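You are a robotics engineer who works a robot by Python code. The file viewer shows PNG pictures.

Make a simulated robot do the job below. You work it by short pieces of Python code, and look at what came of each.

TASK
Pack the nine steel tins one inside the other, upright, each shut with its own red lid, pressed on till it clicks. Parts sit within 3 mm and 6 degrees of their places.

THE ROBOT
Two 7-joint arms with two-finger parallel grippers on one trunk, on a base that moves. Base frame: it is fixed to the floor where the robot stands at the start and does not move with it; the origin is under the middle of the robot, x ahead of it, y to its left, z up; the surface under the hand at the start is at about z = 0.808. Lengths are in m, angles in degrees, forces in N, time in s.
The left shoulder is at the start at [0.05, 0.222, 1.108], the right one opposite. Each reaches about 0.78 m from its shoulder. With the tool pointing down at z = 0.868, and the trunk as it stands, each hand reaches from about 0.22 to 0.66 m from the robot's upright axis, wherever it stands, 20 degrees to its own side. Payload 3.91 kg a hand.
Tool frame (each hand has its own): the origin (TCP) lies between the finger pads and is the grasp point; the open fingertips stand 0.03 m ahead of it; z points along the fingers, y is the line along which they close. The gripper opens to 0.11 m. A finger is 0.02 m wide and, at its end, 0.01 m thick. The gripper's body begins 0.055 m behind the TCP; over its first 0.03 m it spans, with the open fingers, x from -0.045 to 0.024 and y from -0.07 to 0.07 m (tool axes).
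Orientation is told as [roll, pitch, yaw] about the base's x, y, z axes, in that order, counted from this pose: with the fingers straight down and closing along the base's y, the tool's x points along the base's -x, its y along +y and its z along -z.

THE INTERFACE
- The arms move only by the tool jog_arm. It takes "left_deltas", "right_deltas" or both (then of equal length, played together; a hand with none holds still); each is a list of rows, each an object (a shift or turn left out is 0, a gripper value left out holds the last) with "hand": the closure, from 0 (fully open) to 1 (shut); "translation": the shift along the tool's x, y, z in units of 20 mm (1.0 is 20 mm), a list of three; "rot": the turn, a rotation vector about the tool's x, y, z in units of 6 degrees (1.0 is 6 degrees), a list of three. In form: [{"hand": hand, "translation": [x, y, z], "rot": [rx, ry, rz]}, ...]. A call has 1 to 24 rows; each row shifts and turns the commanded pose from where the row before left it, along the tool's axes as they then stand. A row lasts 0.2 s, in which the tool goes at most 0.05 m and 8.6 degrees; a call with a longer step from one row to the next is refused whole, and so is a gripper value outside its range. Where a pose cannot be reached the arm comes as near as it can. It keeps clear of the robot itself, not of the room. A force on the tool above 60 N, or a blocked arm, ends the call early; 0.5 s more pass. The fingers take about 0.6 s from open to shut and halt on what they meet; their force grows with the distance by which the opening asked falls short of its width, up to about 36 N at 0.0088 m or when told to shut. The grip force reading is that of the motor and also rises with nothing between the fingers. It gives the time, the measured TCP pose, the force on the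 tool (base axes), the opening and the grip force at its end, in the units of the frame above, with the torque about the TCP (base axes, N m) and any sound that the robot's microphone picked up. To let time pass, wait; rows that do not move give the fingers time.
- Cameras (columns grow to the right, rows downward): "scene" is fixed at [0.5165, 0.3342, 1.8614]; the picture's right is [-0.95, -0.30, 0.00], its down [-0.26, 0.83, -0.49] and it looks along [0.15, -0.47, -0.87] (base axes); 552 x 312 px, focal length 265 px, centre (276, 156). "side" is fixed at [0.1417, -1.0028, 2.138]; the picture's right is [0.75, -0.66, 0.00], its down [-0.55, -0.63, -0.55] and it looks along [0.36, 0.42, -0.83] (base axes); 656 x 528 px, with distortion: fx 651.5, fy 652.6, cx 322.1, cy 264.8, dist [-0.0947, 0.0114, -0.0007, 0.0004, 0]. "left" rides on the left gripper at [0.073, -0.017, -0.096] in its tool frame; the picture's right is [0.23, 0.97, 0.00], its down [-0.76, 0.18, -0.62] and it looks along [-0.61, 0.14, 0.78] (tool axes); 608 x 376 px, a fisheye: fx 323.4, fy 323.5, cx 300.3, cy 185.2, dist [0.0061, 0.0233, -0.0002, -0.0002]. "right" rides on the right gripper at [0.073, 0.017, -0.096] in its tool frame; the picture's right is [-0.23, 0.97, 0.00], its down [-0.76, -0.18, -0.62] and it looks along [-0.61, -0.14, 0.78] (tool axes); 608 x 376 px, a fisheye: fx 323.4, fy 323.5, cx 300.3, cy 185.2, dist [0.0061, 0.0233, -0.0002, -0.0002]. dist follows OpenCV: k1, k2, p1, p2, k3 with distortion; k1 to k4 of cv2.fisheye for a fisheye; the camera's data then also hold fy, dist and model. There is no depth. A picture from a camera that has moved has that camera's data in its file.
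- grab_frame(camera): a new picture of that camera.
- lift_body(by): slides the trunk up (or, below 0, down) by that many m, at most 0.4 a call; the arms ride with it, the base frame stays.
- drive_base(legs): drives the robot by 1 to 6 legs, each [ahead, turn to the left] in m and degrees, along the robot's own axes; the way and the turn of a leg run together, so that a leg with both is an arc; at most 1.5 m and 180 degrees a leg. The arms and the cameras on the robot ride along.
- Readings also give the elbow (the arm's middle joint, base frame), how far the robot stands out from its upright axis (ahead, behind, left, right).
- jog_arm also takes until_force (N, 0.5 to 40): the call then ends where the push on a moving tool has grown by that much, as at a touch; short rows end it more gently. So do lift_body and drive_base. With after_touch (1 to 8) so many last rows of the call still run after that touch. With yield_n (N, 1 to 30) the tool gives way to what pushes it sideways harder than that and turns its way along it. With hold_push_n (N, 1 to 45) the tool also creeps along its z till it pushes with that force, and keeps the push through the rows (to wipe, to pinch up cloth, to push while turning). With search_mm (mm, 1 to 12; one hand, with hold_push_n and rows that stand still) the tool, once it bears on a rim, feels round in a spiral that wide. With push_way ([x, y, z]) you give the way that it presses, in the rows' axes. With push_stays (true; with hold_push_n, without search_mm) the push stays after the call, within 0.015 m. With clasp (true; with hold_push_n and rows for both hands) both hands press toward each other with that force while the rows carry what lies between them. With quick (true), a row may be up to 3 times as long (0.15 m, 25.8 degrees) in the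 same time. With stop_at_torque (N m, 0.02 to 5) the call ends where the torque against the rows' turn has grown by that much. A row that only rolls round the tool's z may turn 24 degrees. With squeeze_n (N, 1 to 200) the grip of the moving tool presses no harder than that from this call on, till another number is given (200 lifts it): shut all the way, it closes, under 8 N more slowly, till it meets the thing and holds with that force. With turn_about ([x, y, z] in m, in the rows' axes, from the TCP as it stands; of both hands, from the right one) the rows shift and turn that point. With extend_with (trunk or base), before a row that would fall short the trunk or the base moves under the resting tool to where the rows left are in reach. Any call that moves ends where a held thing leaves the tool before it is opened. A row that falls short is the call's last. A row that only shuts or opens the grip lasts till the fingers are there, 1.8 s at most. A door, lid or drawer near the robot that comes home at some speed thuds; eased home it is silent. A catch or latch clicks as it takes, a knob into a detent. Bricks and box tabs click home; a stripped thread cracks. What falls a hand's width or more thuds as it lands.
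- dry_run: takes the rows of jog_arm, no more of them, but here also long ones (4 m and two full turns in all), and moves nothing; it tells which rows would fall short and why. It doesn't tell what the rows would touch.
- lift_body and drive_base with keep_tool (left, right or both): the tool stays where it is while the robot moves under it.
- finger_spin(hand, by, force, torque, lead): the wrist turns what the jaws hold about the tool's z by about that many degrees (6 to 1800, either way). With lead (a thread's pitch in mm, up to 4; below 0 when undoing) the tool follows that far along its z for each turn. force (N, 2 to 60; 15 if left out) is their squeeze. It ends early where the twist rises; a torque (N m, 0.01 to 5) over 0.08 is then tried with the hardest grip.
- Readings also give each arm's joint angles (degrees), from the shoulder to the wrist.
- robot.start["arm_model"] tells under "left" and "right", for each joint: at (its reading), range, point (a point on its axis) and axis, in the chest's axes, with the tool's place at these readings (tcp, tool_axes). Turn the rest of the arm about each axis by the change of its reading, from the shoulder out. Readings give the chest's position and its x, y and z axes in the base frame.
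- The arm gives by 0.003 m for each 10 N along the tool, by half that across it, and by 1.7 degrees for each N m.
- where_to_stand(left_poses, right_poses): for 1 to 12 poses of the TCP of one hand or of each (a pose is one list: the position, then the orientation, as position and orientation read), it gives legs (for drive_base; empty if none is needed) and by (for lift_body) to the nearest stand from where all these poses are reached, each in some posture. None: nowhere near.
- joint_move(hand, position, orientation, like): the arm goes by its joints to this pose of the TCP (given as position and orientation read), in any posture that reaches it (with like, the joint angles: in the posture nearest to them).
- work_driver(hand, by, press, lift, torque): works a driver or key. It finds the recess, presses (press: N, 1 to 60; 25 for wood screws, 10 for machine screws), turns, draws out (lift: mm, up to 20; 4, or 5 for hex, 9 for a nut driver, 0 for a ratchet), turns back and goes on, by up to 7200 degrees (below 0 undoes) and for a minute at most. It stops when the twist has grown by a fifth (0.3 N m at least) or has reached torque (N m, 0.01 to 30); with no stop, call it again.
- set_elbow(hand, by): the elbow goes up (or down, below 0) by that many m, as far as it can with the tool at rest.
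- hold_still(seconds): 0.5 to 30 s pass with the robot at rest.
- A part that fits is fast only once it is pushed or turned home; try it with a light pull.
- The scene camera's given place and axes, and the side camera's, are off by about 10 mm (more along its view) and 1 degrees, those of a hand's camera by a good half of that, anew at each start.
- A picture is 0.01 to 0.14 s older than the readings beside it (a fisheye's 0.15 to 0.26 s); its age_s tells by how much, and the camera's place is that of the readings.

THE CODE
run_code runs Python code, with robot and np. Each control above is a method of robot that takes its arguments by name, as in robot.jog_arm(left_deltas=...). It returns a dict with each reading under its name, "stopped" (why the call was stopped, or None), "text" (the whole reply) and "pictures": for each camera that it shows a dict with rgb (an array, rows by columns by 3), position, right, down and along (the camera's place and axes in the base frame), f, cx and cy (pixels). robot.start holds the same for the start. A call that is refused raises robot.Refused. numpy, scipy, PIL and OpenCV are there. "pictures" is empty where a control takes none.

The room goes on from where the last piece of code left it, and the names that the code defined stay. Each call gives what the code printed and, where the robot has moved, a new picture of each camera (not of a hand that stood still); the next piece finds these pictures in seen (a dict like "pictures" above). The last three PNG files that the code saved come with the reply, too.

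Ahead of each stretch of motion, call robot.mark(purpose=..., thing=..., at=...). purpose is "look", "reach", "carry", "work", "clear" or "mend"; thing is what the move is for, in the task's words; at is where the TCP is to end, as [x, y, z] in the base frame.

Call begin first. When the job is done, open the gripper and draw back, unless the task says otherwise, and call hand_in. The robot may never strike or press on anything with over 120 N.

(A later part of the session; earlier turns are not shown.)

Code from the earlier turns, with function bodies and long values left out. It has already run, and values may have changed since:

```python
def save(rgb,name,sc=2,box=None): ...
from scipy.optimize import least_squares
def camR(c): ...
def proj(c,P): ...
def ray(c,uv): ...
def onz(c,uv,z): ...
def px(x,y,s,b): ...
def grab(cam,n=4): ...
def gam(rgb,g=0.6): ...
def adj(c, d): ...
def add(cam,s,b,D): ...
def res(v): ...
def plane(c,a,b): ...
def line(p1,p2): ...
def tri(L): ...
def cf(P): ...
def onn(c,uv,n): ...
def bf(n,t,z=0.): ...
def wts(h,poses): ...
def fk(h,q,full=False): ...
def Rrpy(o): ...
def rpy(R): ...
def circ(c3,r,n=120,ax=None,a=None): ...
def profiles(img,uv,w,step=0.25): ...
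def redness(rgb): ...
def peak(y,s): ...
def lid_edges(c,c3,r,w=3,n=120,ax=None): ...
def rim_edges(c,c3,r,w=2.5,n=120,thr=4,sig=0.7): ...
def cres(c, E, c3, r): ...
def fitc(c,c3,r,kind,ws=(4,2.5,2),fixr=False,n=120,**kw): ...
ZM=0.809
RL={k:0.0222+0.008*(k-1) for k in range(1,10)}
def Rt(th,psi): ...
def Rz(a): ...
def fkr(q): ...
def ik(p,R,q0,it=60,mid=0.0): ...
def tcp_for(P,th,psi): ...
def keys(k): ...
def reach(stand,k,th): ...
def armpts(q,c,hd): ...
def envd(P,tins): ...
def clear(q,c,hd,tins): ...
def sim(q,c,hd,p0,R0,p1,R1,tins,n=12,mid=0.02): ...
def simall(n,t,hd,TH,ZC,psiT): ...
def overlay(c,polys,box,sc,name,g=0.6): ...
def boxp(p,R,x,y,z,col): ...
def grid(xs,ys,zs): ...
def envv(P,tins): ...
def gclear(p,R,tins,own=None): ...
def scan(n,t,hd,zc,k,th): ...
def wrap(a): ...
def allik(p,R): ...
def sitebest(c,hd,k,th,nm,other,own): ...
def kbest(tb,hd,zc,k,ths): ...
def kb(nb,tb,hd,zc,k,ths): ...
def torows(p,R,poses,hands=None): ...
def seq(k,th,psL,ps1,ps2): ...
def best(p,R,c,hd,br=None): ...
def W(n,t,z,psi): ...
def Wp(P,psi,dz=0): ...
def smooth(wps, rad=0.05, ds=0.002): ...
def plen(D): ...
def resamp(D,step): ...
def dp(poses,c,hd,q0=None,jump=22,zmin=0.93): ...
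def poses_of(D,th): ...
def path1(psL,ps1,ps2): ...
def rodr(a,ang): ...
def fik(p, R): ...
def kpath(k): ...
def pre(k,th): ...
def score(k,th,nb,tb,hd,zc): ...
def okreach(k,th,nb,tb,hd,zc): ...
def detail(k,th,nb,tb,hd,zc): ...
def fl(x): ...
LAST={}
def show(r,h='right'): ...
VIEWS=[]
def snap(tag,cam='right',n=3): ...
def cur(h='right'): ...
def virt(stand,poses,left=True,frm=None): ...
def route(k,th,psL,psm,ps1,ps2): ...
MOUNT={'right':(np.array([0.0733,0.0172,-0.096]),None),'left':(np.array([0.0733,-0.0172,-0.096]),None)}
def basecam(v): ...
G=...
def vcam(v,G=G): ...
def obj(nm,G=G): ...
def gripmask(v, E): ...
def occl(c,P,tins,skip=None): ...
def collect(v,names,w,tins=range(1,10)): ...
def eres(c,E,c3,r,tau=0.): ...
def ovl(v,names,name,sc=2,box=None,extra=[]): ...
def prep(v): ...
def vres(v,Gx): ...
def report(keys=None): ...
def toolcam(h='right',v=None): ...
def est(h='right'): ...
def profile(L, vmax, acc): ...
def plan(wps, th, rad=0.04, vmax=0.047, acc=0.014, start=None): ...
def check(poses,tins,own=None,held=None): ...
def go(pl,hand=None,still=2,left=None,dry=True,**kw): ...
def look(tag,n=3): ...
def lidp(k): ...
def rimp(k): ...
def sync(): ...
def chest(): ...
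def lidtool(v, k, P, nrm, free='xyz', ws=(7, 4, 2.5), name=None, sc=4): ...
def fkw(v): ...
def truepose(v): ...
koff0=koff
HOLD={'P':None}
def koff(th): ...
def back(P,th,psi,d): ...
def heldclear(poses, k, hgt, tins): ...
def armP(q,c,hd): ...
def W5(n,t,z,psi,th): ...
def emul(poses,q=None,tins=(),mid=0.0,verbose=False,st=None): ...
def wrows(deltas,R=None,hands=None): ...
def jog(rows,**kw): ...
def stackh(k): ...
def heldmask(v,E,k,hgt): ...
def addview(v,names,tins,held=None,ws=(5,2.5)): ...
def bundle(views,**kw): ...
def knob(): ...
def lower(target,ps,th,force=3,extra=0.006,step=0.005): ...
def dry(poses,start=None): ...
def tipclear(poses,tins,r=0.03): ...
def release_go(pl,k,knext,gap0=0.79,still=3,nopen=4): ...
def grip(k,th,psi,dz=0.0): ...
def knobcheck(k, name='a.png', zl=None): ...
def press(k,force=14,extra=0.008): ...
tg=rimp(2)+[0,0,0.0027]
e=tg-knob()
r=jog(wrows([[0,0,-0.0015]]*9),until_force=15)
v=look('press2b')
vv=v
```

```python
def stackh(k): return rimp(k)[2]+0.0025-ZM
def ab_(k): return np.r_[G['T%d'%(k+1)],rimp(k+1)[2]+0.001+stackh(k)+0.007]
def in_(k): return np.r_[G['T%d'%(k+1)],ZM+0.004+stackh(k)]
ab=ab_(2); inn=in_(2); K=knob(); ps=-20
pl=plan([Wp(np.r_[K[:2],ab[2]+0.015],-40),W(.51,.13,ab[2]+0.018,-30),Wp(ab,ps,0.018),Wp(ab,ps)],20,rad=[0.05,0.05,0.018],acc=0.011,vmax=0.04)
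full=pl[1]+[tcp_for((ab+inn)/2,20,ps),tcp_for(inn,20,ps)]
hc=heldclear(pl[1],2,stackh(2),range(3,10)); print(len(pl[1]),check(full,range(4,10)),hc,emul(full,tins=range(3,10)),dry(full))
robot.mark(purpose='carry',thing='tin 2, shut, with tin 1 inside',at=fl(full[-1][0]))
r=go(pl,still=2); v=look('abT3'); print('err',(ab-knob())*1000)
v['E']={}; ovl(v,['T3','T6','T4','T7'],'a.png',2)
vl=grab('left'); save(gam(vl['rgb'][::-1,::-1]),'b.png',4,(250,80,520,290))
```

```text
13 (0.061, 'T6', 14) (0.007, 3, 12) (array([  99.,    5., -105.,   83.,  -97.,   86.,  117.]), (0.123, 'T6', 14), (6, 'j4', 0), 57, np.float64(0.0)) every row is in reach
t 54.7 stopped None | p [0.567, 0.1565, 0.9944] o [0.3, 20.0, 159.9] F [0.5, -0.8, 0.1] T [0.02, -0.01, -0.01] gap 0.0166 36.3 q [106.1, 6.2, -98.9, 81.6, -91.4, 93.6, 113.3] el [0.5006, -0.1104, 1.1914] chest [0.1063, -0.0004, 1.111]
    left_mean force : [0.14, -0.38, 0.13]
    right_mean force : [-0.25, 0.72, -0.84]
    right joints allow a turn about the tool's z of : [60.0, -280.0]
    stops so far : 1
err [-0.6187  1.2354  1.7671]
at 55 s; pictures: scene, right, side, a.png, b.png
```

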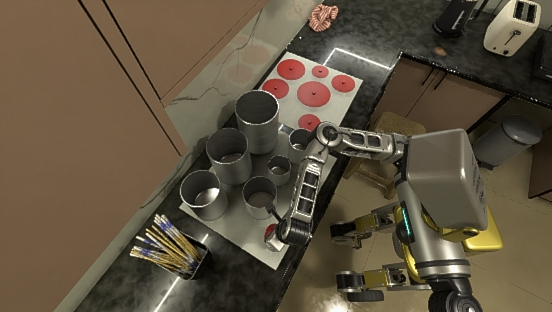

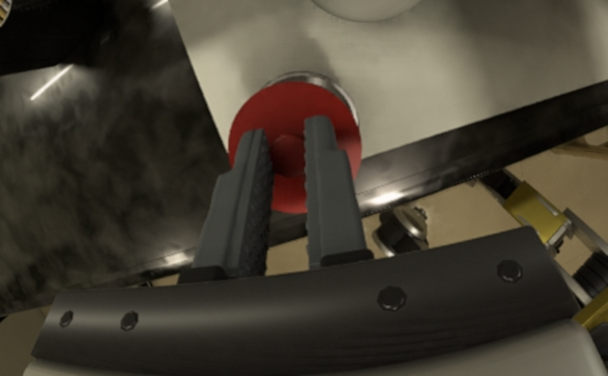

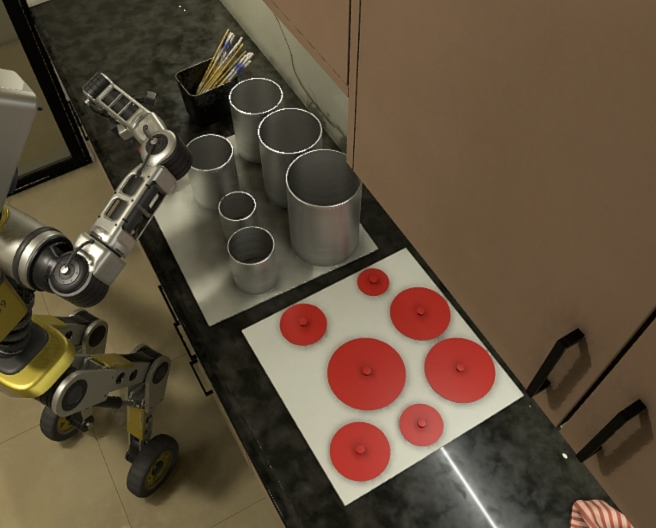

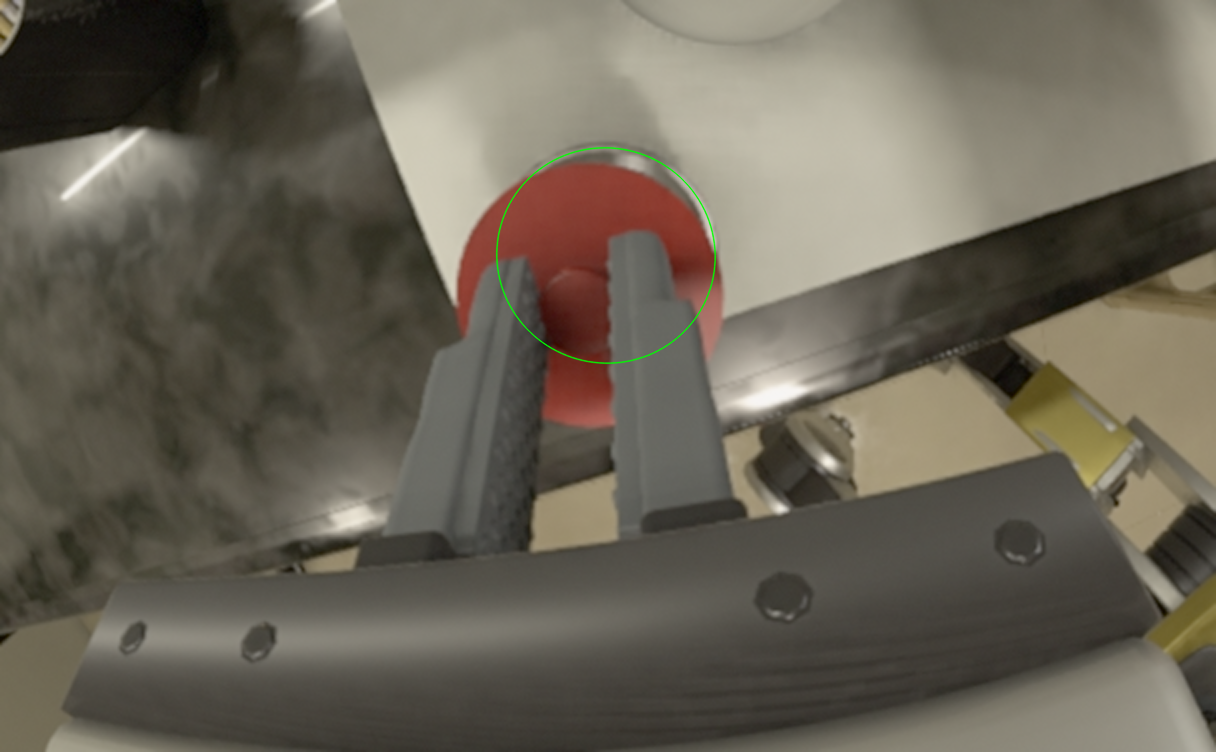

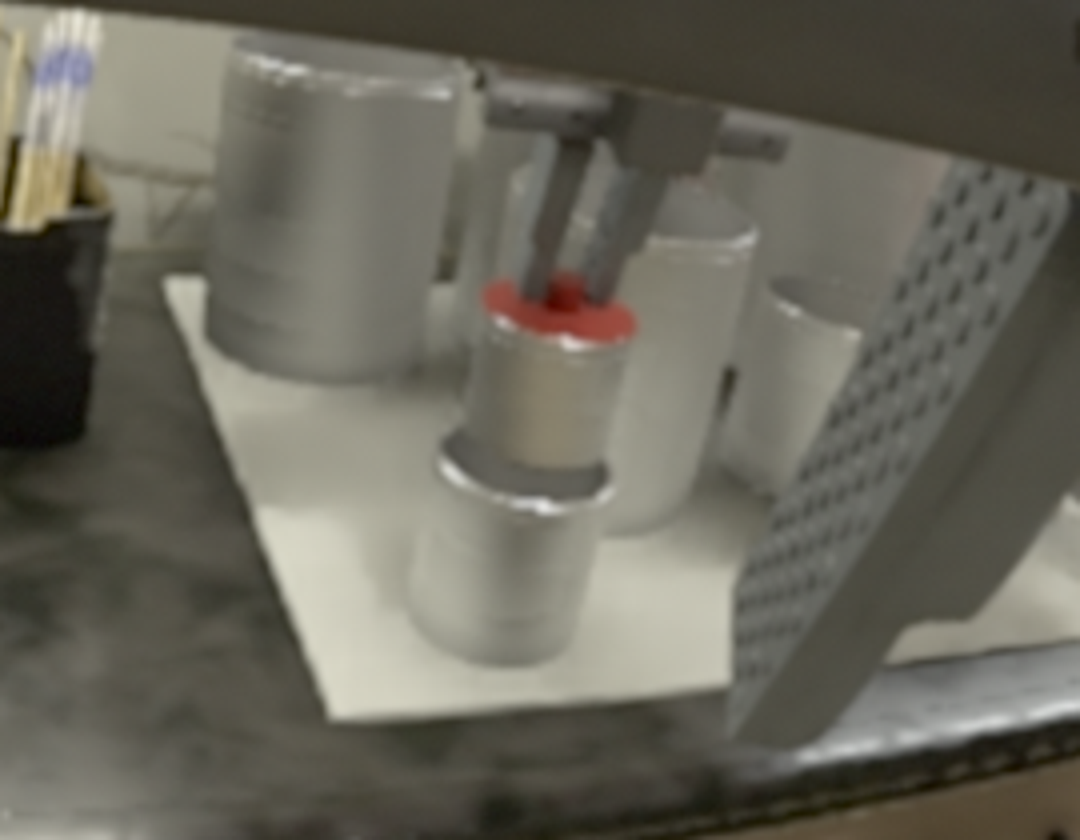

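```python
def descend(target,force=4,step=0.005):
    e=target-knob(); n=min(int(np.ceil(-e[2]/step)),22); d=np.array([[0,0,e[2]/n] for _ in range(n)]+[[0,0,0]]*2,float); d[0,:2]=e[:2]*0.7; d[1,:2]=e[:2]*0.3
    return jog(wrows(d),until_force=force)
def relcheck(v,k,name='a.png',ws=(5,3,2.5)):
    # rim of tin k+1 and held lid k, both from this one picture
    c=vcam(v); c['rgb']=v['rgb']; c3,r=obj('T%d'%(k+1)); c3=c3.copy()
    for w in ws:
        E=rim_edges(c,c3,r,w,200,thr=3,sig=1.2); E=E[gripmask(v,E)]
        so=least_squares(lambda x:np.r_[eres(c,E,c3+x,r)/0.7,x/[.003,.003,.001]],np.zeros(3),loss='cauchy',x_scale=1e-3); c3=c3+so.x
    ct=toolcam(); Rw=camR(c).T@camR(ct); pw=c['position']-Rw@ct['position']
    try: o=lidtool(v,k,HOLD['P'],HOLD['up'],'xyz',ws=(4,2.5))
    except Exception as ex_: o=(HOLD['P'],None,0,0)
    Pl=pw+Rw@HOLD['P']; print('rim pts',len(E),'rim shift',((c3-rimp(k+1))*1000).round(1),'lid slip',((o[0]-HOLD['P'])*1000).round(1),o[2],'lid - rim',((Pl-c3)*1000).round(1))
    uv=proj(c,circ(c3,r+0.008)); b=np.r_[np.maximum(uv.min(0),0),np.minimum(uv.max(0),[608,376])].astype(int)
    overlay(c,[(circ(c3,r),(0,255,0)),(E,(0,255,255),1),(circ(Pl,RL[k]),(255,255,0))],tuple(b),max(1,int(1100/(b[2]-b[0]))),name,g=0.5)
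    return Pl-c3
r=descend(inn+[0,0,0.006]); v=look('lowT3'); print((knob()-inn)*1000); off=relcheck(v,2)
```

```text
t 58.5 stopped None | p [0.5648, 0.1567, 0.9155] o [0.3, 20.1, 159.7] F [-0.7, 1.0, -0.6] T [0.0, 0.0, 0.02] gap 0.0166 36.1 q [98.6, 5.5, -104.0, 83.0, -97.6, 87.2, 117.4] el [0.5081, -0.1011, 1.1481] chest [0.1063, -0.0005, 1.111]
    left_mean force : [0.17, -0.2, 0.25]
    right_mean force : [0.1, -0.3, -1.23]
    right joints allow a turn about the tool's z of : [50.0, -290.0]
    stops so far : 1
[-0.8296 -1.2205  6.8548]
rim pts 43 rim shift [-0.2 -0.6  0.2] lid slip [ 0.3  0.1 -1.2] 50 lid - rim [ -0.8  -0.6 -12.4]
at 59 s; pictures: scene, right, side, a.png
```

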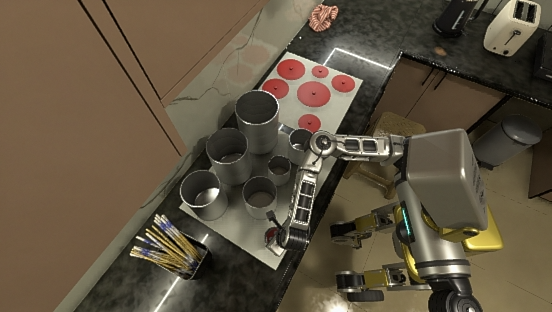

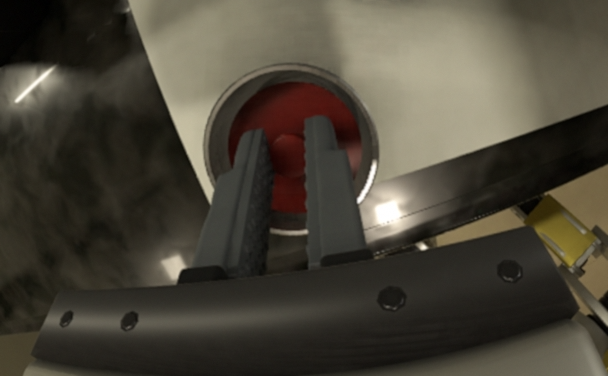

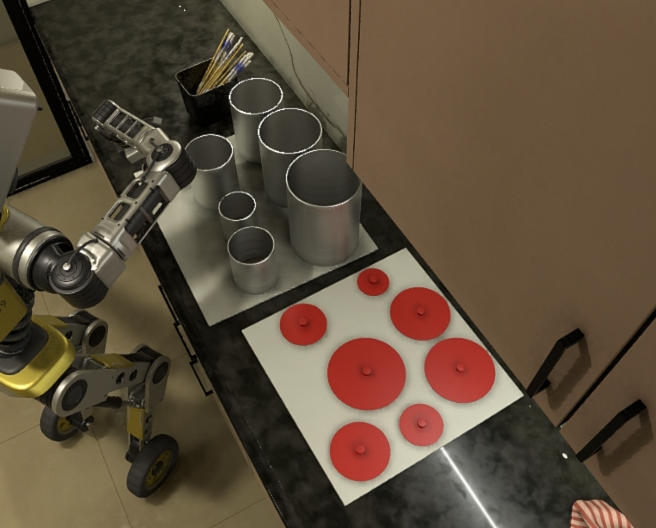

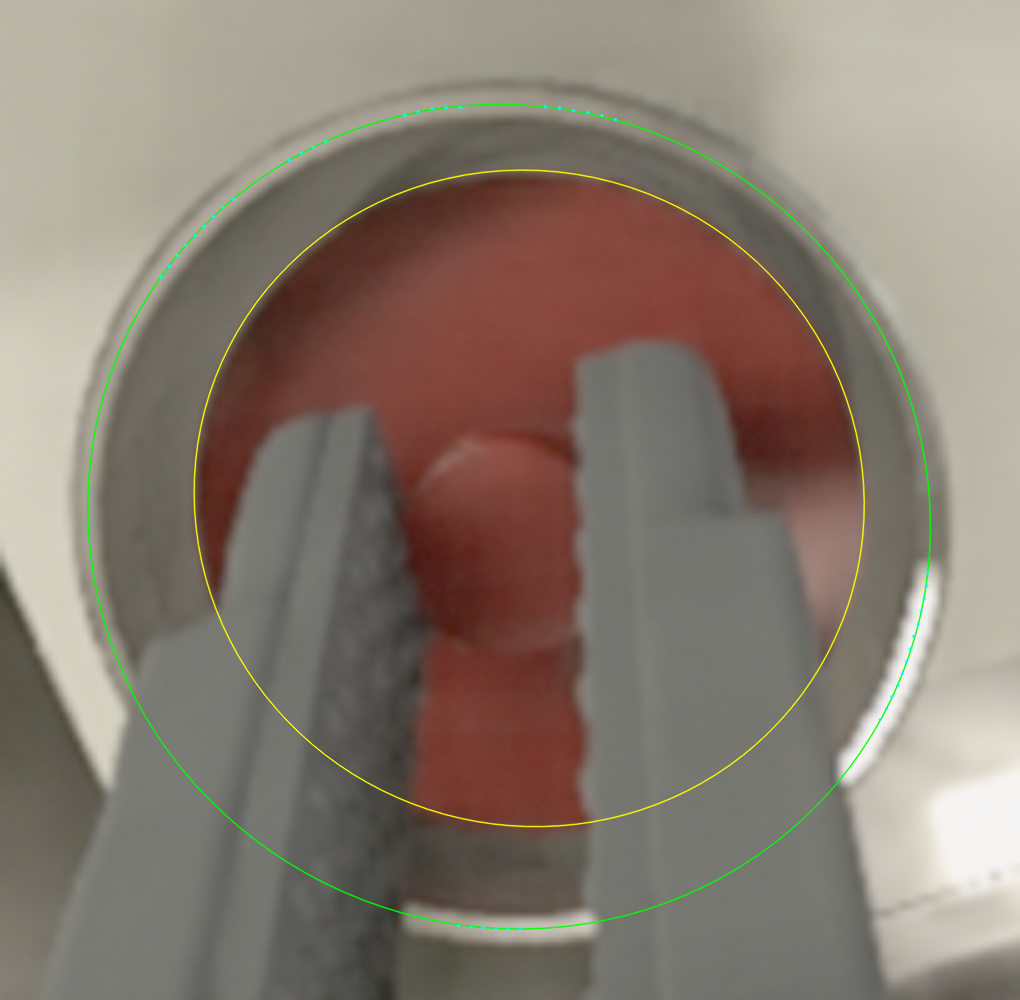

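```python
def touchdown(k,off,force=3,depth=0.013):
    d=[[-off[0],-off[1],-0.001]]+[[0,0,-0.0015]]*int(depth/0.0015)
    r=jog(wrows(d),until_force=force); v=look('in%d'%k); print('knob - target',(knob()-in_(k))*1000); return relcheck(v,k)
off=touchdown(2,off)
HOLD['P']=None; p,R=est(); P0_=p+R@koff(20)
for psm,psL,nt in [(-10,0,.66),(0,5,.66),(-10,-5,.69)]:
    pl=plan([W5(*cf(P0_)[:2],.975,-20,20),W5(.56,.10,1.0,psm,25),W5(nt-.02,-.10,.99,psm,30),W5(nt+.05,-.27,.965,psm,30),Wp(lidp(3),psL,0.06),Wp(lidp(3),psL,0.022)],30,rad=0.05,acc=0.014)
    e1=emul(pl[1],tins=range(3,10))
    pl2=plan([Wp(lidp(3),psL,0.07),W(nt+.04,-.27,.98,psm),W(nt-.04,-.10,.995,psm),W(.53,.10,.99,psm),Wp(rimp(3),-10,0.08),Wp(rimp(3),-10,0.0)],30,rad=0.05,start=pl[1][-1])
    print(len(pl[1]),check(pl[1],range(4,10)),tipclear(pl[1],range(4,10)),e1,'\n   ',len(pl2[1]),check(pl2[1],range(4,10)),emul(pl2[1],e1[0],tins=range(3,10)),dry(pl[1]+pl2[1]))
```

```text
t 60.5 stopped stopped in row 7 (right hand): the force on the tool changed by as much as was asked; the commanded pose now lies on the row's line, as far along as the tool got | p [0.5681, 0.1578, 0.9104] o [0.2, 20.1, 159.7] F [0.0, -0.3, 0.0] T [0.0, -0.05, 0.04] gap 0.0166 36.7 q [97.9, 5.2, -104.5, 82.0, -98.2, 86.5, 117.0] el [0.5084, -0.1038, 1.149] chest [0.1063, -0.0005, 1.111]
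    right joints allow a turn about the tool's z of : [50.0, -290.0]
    stops so far : 1
    stopped in row 7 (right hand) : the force on the tool changed by as much as was asked; the commanded pose now lies on the row's line, as far along as the tool got
knob - target [1.791  0.0182 0.8546]
rim pts 52 rim shift [-0.5 -0.6  0.8] lid slip [ 0.3  0.1 -1.1] 38 lid - rim [  2.3   0.6 -19.1]
21 (0.031, 'T9', 18) (0.019, 6, 4) (array([ 101.,   77., -121.,   62.,  -80.,   43.,    3.]), (0.067, 'T9', 19), (13, 'j4', 10), 104, np.float64(0.0001)) 
    21 (0.031, 'T9', 1) (array([ 104.,    4., -110.,   91., -104.,   84.,  117.]), (0.067, 'T9', 0), (8, 'j4', 10), 105, np.float64(0.0001)) every row is in reach
21 (0.033, 'T9', 18) (0.019, 6, 4) (array([ 100.,   77., -120.,   60.,  -74.,   44.,   -7.]), (0.075, 'T9', 19), (13, 'j4', 9), 106, np.float64(0.0001)) 
    21 (0.033, 'T9', 1) (array([ 104.,    4., -110.,   91., -103.,   84.,  117.]), (0.075, 'T9', 0), (7, 'j4', 10), 107, np.float64(0.0001)) every row is in reach
21 (0.029, 'T9', 18) (0.019, 6, 4) (array([ 100.,   77., -119.,   64.,  -86.,   44.,   13.]), (0.059, 'T9', 19), (18, 'j4', 8), 99, np.float64(0.0001)) 
    21 (0.029, 'T9', 1) (array([ 103.,    5., -108.,   91., -105.,   85.,  117.]), (0.059, 'T9', 0), (11, 'j4', 11), 101, np.float64(0.0001)) every row is in reach
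at 60 s; pictures: scene, right, side, a.png
```

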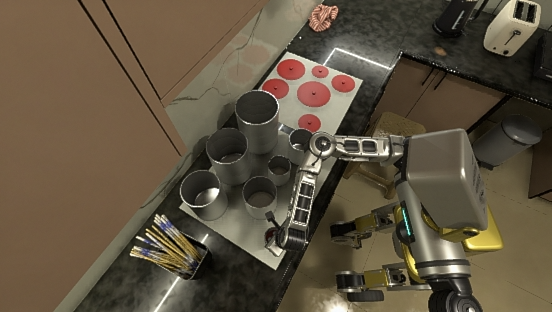

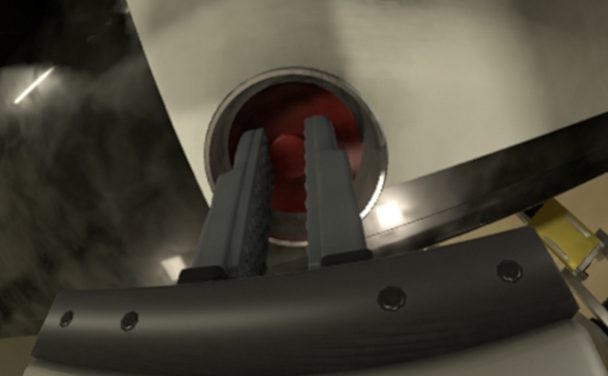

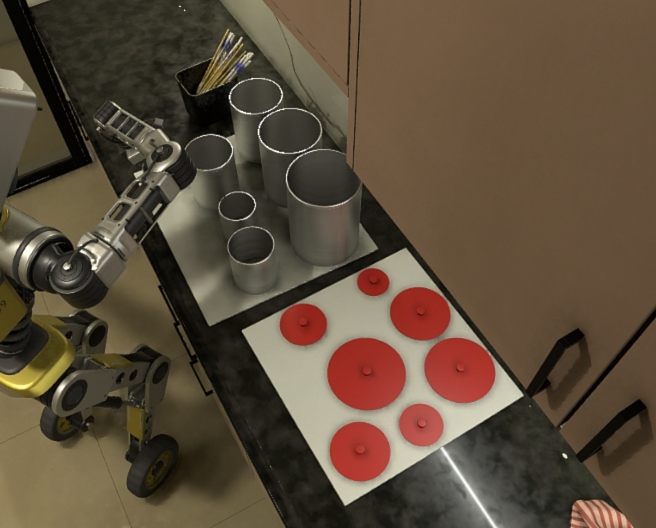

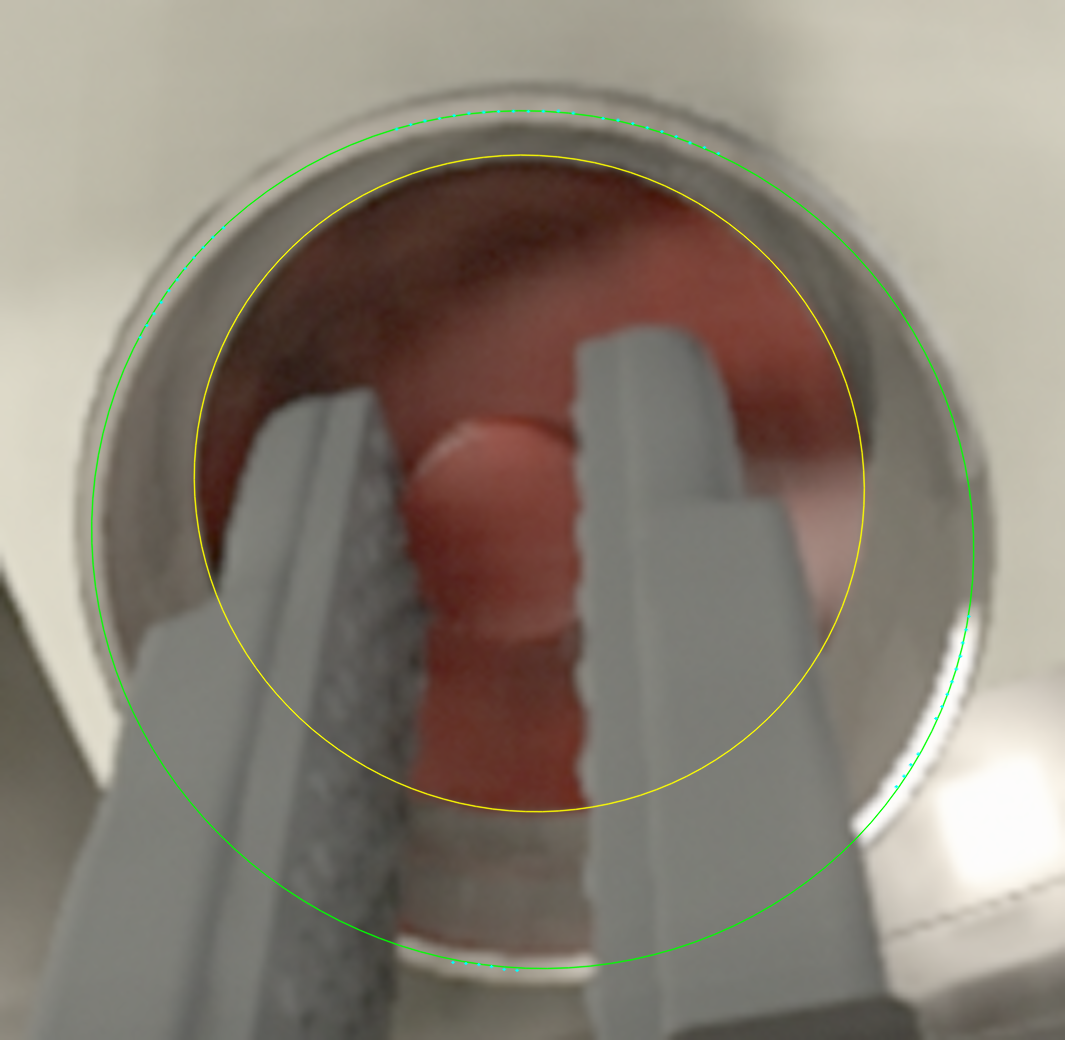

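```python
HOLD['P']=np.array([-0.0067223,0.0001676,0.0346693])
LOG=[]
def jog(rows,**kw):
    p,R=est(); r=robot.jog_arm(right_deltas=rows,**kw); LAST['view']=None; show(r); LOG.append(dict(rows=rows,kw=kw,p0=p,R0=R,r={k:x for k,x in r.items() if k!='pictures'})); return r
robot.mark(purpose='mend',thing='tin 2, shut, with tin 1 inside',at=fl(est()[0]-[off[0],off[1],0]))
r=jog(wrows([[0,0,0.002],[-off[0]*.5,-off[1]*.5,0.0005],[-off[0]*.5,-off[1]*.5,0],[0,0,0]]+[[0,0,-0.001]]*8),until_force=3.5)
v=look('in2b'); print((knob()-in_(2))*1000); off=relcheck(v,2)
```

```text
t 63.0 stopped stopped in row 10 (right hand): the force on the tool changed by as much as was asked; the commanded pose now lies on the row's line, as far along as the tool got | p [0.5653, 0.1557, 0.9098] o [0.2, 20.1, 159.7] F [0.6, -0.3, 0.6] T [0.03, -0.04, 0.0] gap 0.0166 36.0 q [97.9, 5.4, -104.5, 83.0, -98.3, 86.7, 117.7] el [0.5088, -0.1018, 1.1455] chest [0.1063, -0.0005, 1.111]
    right joints allow a turn about the tool's z of : [50.0, -290.0]
    stops so far : 1
    stopped in row 10 (right hand) : the force on the tool changed by as much as was asked; the commanded pose now lies on the row's line, as far along as the tool got
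[-1.3931 -1.3962 -0.2424]
rim pts 41 rim shift [-0.4 -0.7  0. ] lid slip [ 0.4  0.1 -1.1] 30 lid - rim [ -1.   -0.7 -19.3]
at 63 s; pictures: scene, right, side, a.png
```

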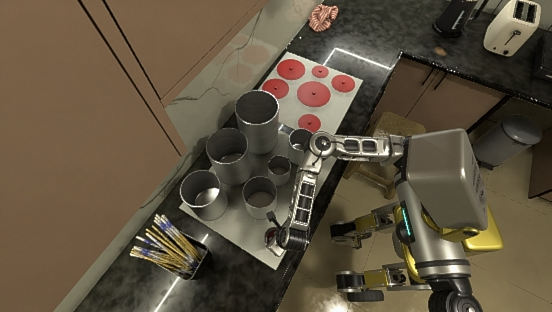

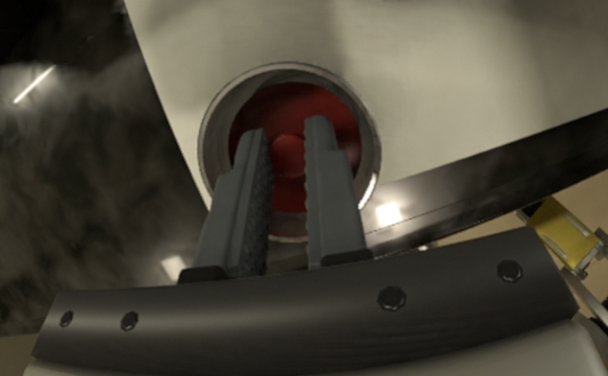

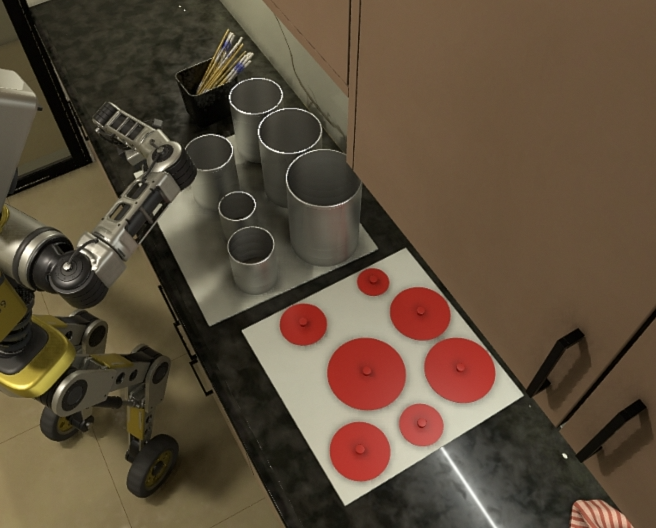

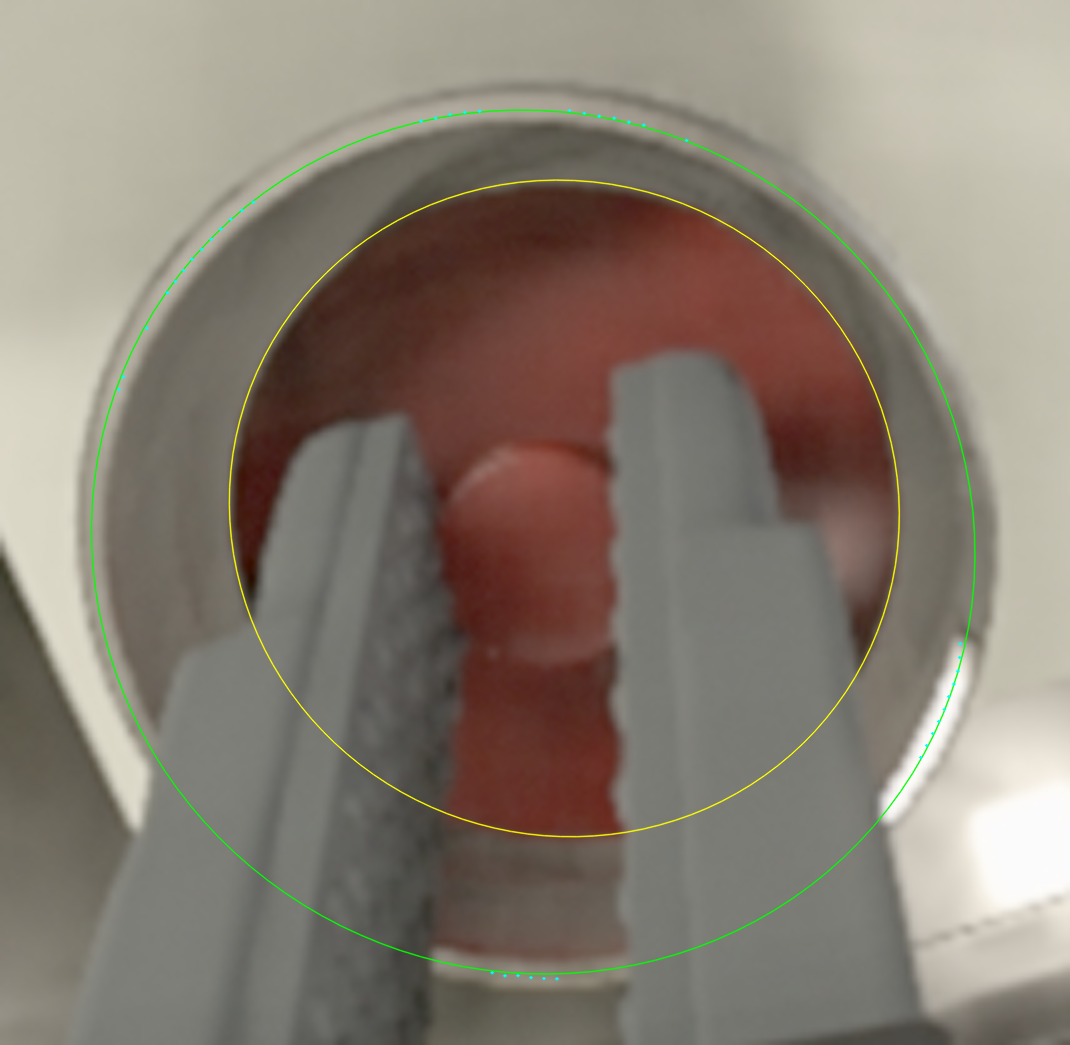

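```python
def trim(e):
    e=np.array(e[:2],float); n=np.linalg.norm(e); return e*0 if n<0.0013 else e*(n-0.0009)/n
def go(pl,hand=None,still=2,**kw):
    (p,R),poses=pl; n=len(poses); hands=hand if hasattr(hand,'__len__') else [hand]*n
    rows=torows(p,R,poses,hands); rows+=[{'translation':[0,0,0]} for _ in range(min(still,24-n))]
    t=robot.dry_run(right_deltas=rows)['text']
    if 'short' in t: print('DRY',t); raise RuntimeError('not in reach')
    return jog(rows,**kw)
def release_go(pl,k,knext,gap0=0.78,still=2,nopen=4):
    (p,R),poses=pl; n=len(poses); hands=[gap0]*nopen+[0.72]+[0.67]*n
    rows=torows(p,R,poses,hands[:n]); rows+=[{'translation':[0,0,0]} for _ in range(min(still,24-n))]
    t=robot.dry_run(right_deltas=rows)['text']
    if 'short' in t: print('DRY',t); raise RuntimeError('not in reach')
    robot.mark(purpose='clear',thing='tin %d, shut'%k,at=fl(p)); robot.jog_arm(right_deltas=[{'hand':gap0}])
    robot.mark(purpose='reach',thing='lid of tin %d (from the smallest)'%knext,at=fl(poses[-1][0]))
    return jog(rows)
HOLD['P']=None; p,R=est(); P0_=p+R@koff(20)
pl=plan([W5(*cf(P0_)[:2],.98,-20,20),W5(.555,.10,1.0,-5,25),W5(.65,-.10,.99,-3,30),W5(.72,-.27,.965,0,30),Wp(lidp(3),2,0.06),Wp(lidp(3),2,0.022)],30,rad=0.05,acc=0.014)
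tc=tipclear(pl[1],range(4,10)); print(len(pl[1]),check(pl[1],range(4,10)),tc)
r=release_go(pl,2,3); v=look('preL3'); print('err',(est()[0]-pl[1][-1][0])*1000)
addview(v,['L3','L7','L9','L5'],range(3,10)); knobcheck(2,'b.png')
```

```text
21 (0.032, 'T9', 18) (0.024, 6, 4)
t 68.3 stopped None | p [0.7777, -0.4429, 0.873] o [-0.4, 29.9, -178.2] F [0.3, -0.3, -0.3] T [0.0, 0.01, 0.0] gap 0.0364 0.0 q [94.6, 76.5, -113.5, 59.8, -78.1, 44.3, -1.4] el [0.4029, -0.4325, 1.1114] chest [0.106, 0.0008, 1.114]
    left_mean force : [0.31, 0.15, 0.01]
    right_mean force : [-0.23, -0.14, 0.12]
    right joints allow a turn about the tool's z of : [170.0, -170.0]
    stops so far : 1
err [ 2.6902  1.2989 -2.0561]
preL3 {'L3': 65, 'L7': 65} [ 0.5  0.1  0.2 -0.2 -0.5  1.3] 0.17
L3 [ 783.38 -443.85] [0.43 0.38]
L7 [ 806.71 -578.98] [0.49 0.46]
L9 [ 608.75 -606.86] [0.49 0.42]
L5 [ 583.12 -420.92] [0.41 0.32]
at 68 s; pictures: scene, right, side, b.png
```

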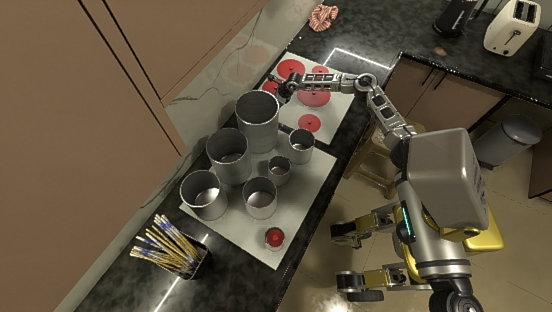

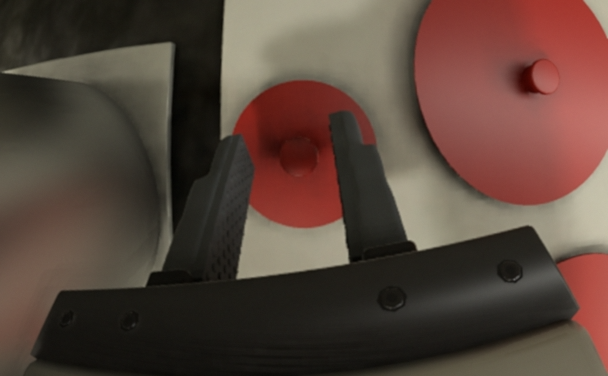

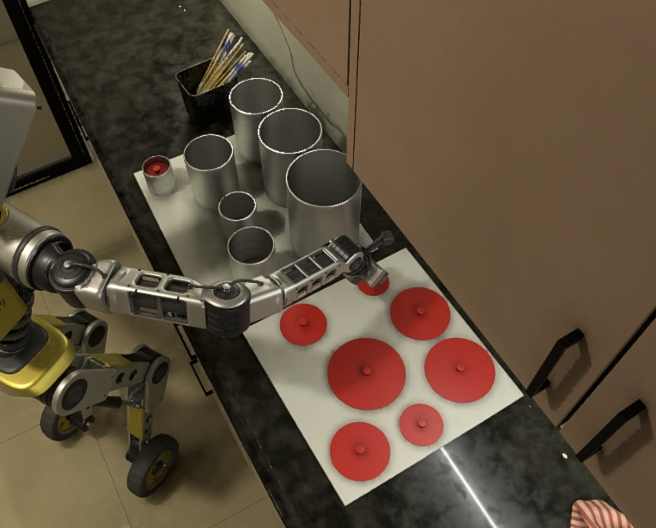

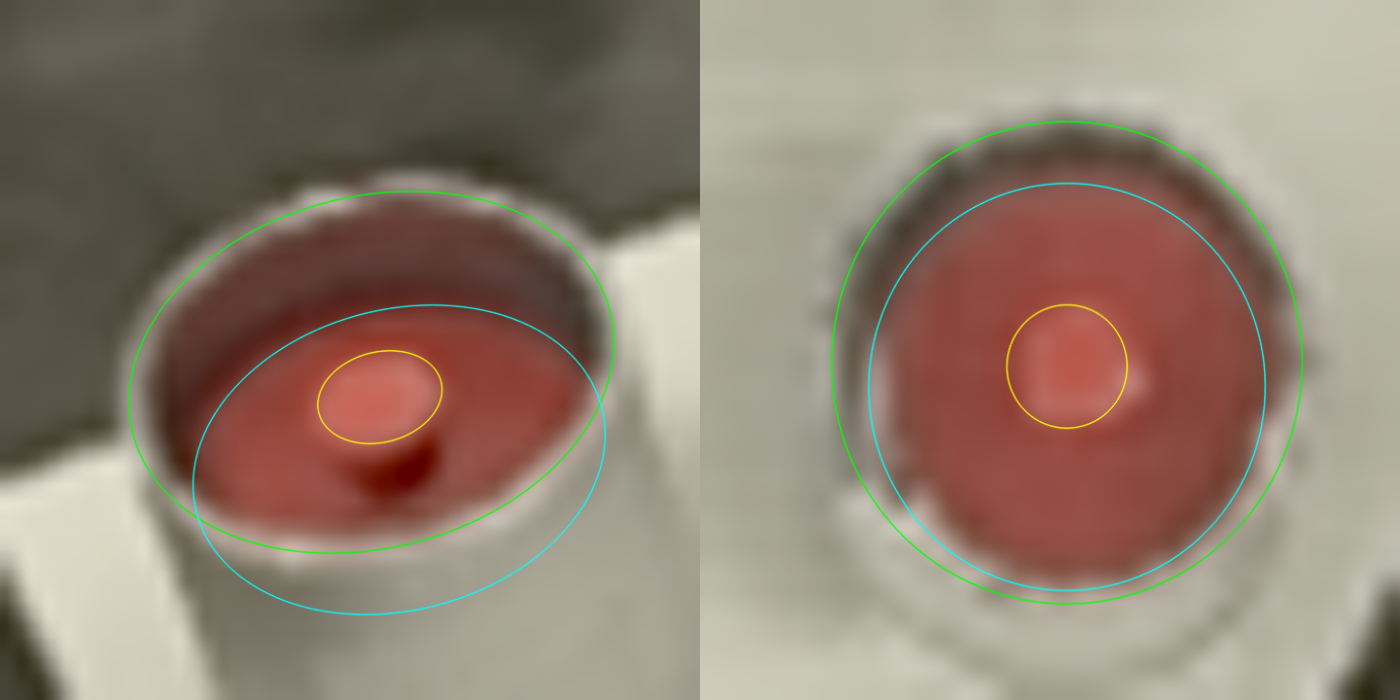

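```python
def grip(k,th,psi,dz=-0.0005):
    HOLD['P']=None; p,R=est(); K=p+R@koff0(th); tg=lidp(k)+[0,0,dz]; tg[:2]=K[:2]+trim(tg-K)
    pl=plan([Wp(tg,psi)],th,acc=0.006,vmax=0.014); (p,R),poses=pl
    rows=torows(p,R,poses)+[{'translation':[0,0,0]},{'translation':[0,0,0]},{'hand':1.0},{'translation':[0,0,0]}]
    robot.mark(purpose='reach',thing='lid of tin %d (from the smallest)'%k,at=fl(poses[-1][0]))
    r=jog(rows); v=look('gripL%d'%k); p,R=est(); up=R.T@[0,0,1.]
    o=lidtool(v,k,R.T@(lidp(k)-p),up,name='a.png'); print('lid in tool',o[0]*1000,'planned',koff0(th)*1000,o[2:],'world',(p+R@o[0]-lidp(k))*1000)
    HOLD['P']=o[0]; HOLD['up']=up; return v
v=grip(3,30,2)
tg=rimp(3)+[0,0,0.0025]+[-0.0003,-0.0005,0]
pl=plan([Wp(lidp(3),2,0.07),W(.72,-.27,.98,0),W(.64,-.10,.995,-3),W(.52,.10,.985,-5),Wp(tg,-10,0.07),Wp(tg,-10,0.009)],30,rad=0.05,acc=0.012)
print(len(pl[1]),check(pl[1],range(4,10)),heldclear(pl[1],3,0.009,range(4,10)),emul(pl[1],tins=range(3,10)),dry(pl[1]))
```

```text
t 69.9 stopped None | p [0.7744, -0.4447, 0.8546] o [0.1, 30.1, -178.0] F [0.1, 0.6, -0.2] T [-0.04, 0.03, 0.02] gap 0.0161 36.1 q [91.7, 76.1, -114.0, 59.9, -77.6, 40.9, -1.1] el [0.4055, -0.43, 1.1061] chest [0.106, 0.0007, 1.114]
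    left_mean force : [0.24, -0.16, -0.1]
    right_mean force : [0.14, 0.05, 0.08]
    right joints allow a turn about the tool's z of : [170.0, -170.0]
    stops so far : 1
lid in tool [-8.3407  0.1435 32.2405] planned [-8.4019  0.     33.2321] (104, np.float64(0.22536265547280027)) world [-0.1636 -0.5865  0.9017]
22 (0.031, 'T9', 2) (0.022, 6, 16) (array([ 101.,    6., -104.,   91., -107.,   89.,  116.]), (0.07, 'T9', 0), (8, 'j4', 12), 104, np.float64(0.0001)) every row is in reach
at 70 s; pictures: scene, right, side, a.png
```

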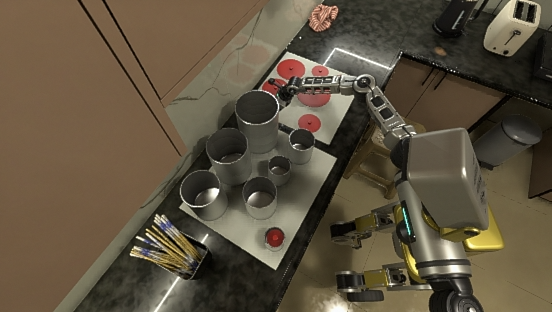

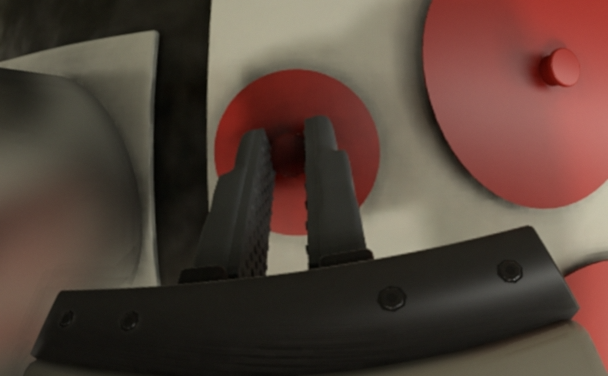

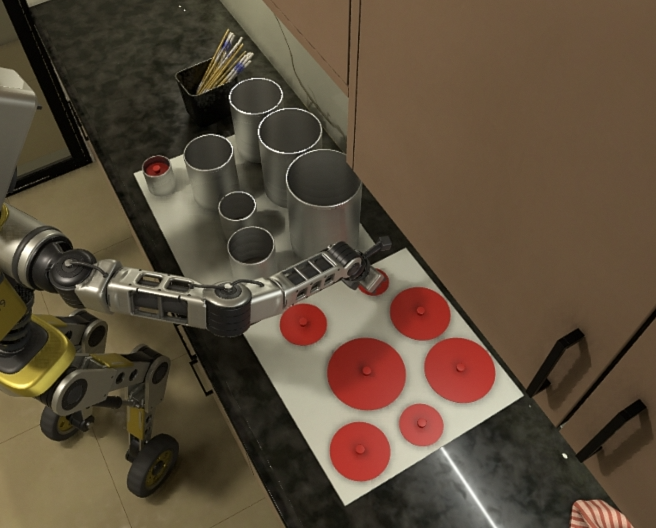

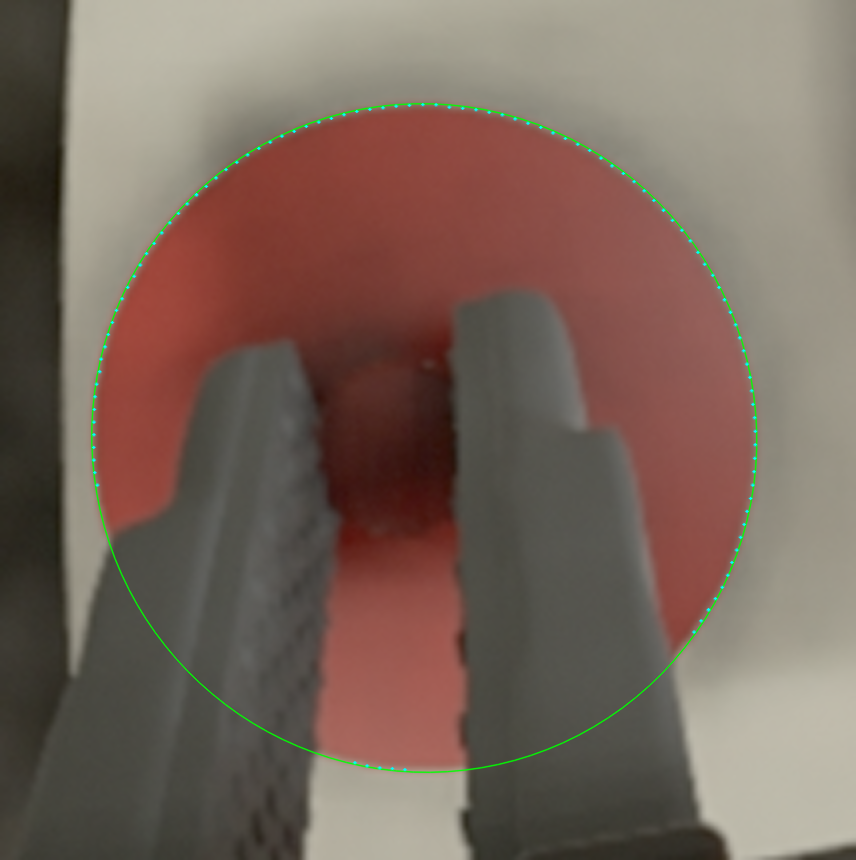

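```python
def seton(k,tg):
    p,R=est(); e=tg-knob(); c=trim(e); print('hover error',e*1000,'level',np.degrees(np.arccos(min(1,HOLD['up']@(R.T@[0,0,1.])))))
    if np.linalg.norm(e[:2])>0.007 or e[2]>-0.006: raise RuntimeError('hover off')
    n=int(np.ceil((-e[2]+0.003)/0.0015)); d=[[c[0]*.6,c[1]*.6,0],[c[0]*.4,c[1]*.4,-.001]][:2 if c.any() else 0]+[[0,0,-.0015]]*n
    robot.mark(purpose='work',thing='lid of tin %d (from the smallest)'%k,at=fl(p+e))
    r=jog(wrows(d),until_force=2.5); v=look('touch%d'%k); e=knob()-tg; print('touch: lid - seat',e*1000,r.get('heard')); return e
def presshome(k,tg,force=15,n=10):
    r=jog(wrows([[0,0,-0.0015]]*n),until_force=force); v=look('press%d'%k); print('press: lid - seat',(knob()-tg)*1000,'heard',r.get('heard')); return r
pl=plan([Wp(lidp(3),2,0.07),W(.72,-.27,.98,0),W(.64,-.10,.995,-3),W(.52,.10,.985,-5),Wp(tg,-10,0.07),Wp(tg,-10,0.011)],30,rad=0.05,acc=0.012)
robot.mark(purpose='carry',thing='lid of tin 3 (from the smallest)',at=fl(pl[1][-1][0]))
r=go(pl); v=look('hovT3'); e=seton(3,tg)
if e[2]<0.003: r=presshome(3,tg)
```

```text
t 74.8 stopped None | p [0.5637, 0.1574, 0.94] o [0.0, 29.7, 170.4] F [0.1, 0.0, -0.1] T [0.01, -0.02, 0.01] gap 0.0161 35.7 q [101.0, 6.1, -103.8, 90.9, -106.5, 89.3, 114.7] el [0.5064, -0.107, 1.1645] chest [0.1048, -0.0002, 1.1119]
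    left_mean force : [-0.03, -0.23, 0.1]
    right_mean force : [0.18, 0.25, -0.57]
    right joints allow a turn about the tool's z of : [60.0, -280.0]
    stops so far : 1
hover error [ -0.9515  -0.7497 -10.7473] level 0.4079233018012315
t 77.0 stopped stopped in row 8 (right hand): the force on the tool changed by as much as was asked; the commanded pose now lies on the row's line, as far along as the tool got | p [0.5621, 0.1572, 0.9307] o [0.0, 29.8, 170.3] F [0.2, 0.2, 1.2] T [0.0, -0.03, 0.02] gap 0.0161 36.1 q [101.6, 5.8, -105.6, 91.2, -106.0, 87.8, 115.6] el [0.5071, -0.1035, 1.1651] chest [0.1054, -0.0001, 1.109]
    right joints allow a turn about the tool's z of : [70.0, -290.0]
    stops so far : 1
    stopped in row 8 (right hand) : the force on the tool changed by as much as was asked; the commanded pose now lies on the row's line, as far along as the tool got
touch: lid - seat [0.0442 0.5222 1.4971] None
t 79.1 stopped stopped in row 8 (right hand): the force on the tool changed by as much as was asked; the commanded pose now lies on the row's line, as far along as the tool got | p [0.5623, 0.1552, 0.929] o [0.1, 30.1, 170.1] F [0.2, 0.6, 2.0] T [0.02, -0.13, 0.02] gap 0.0161 35.9 q [101.4, 5.6, -105.7, 91.3, -106.4, 87.9, 115.9] el [0.5065, -0.1063, 1.1649] chest [0.1054, -0.0001, 1.1089]
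    right joints allow a turn about the tool's z of : [70.0, -290.0]
    heard : snap
    stops so far : 1
    stopped in row 8 (right hand) : the force on the tool changed by as much as was asked; the commanded pose now lies on the row's line, as far along as the tool got
press: lid - seat [-0.4214 -0.835   0.6937] heard snap
at 79 s; pictures: scene, right, side
```

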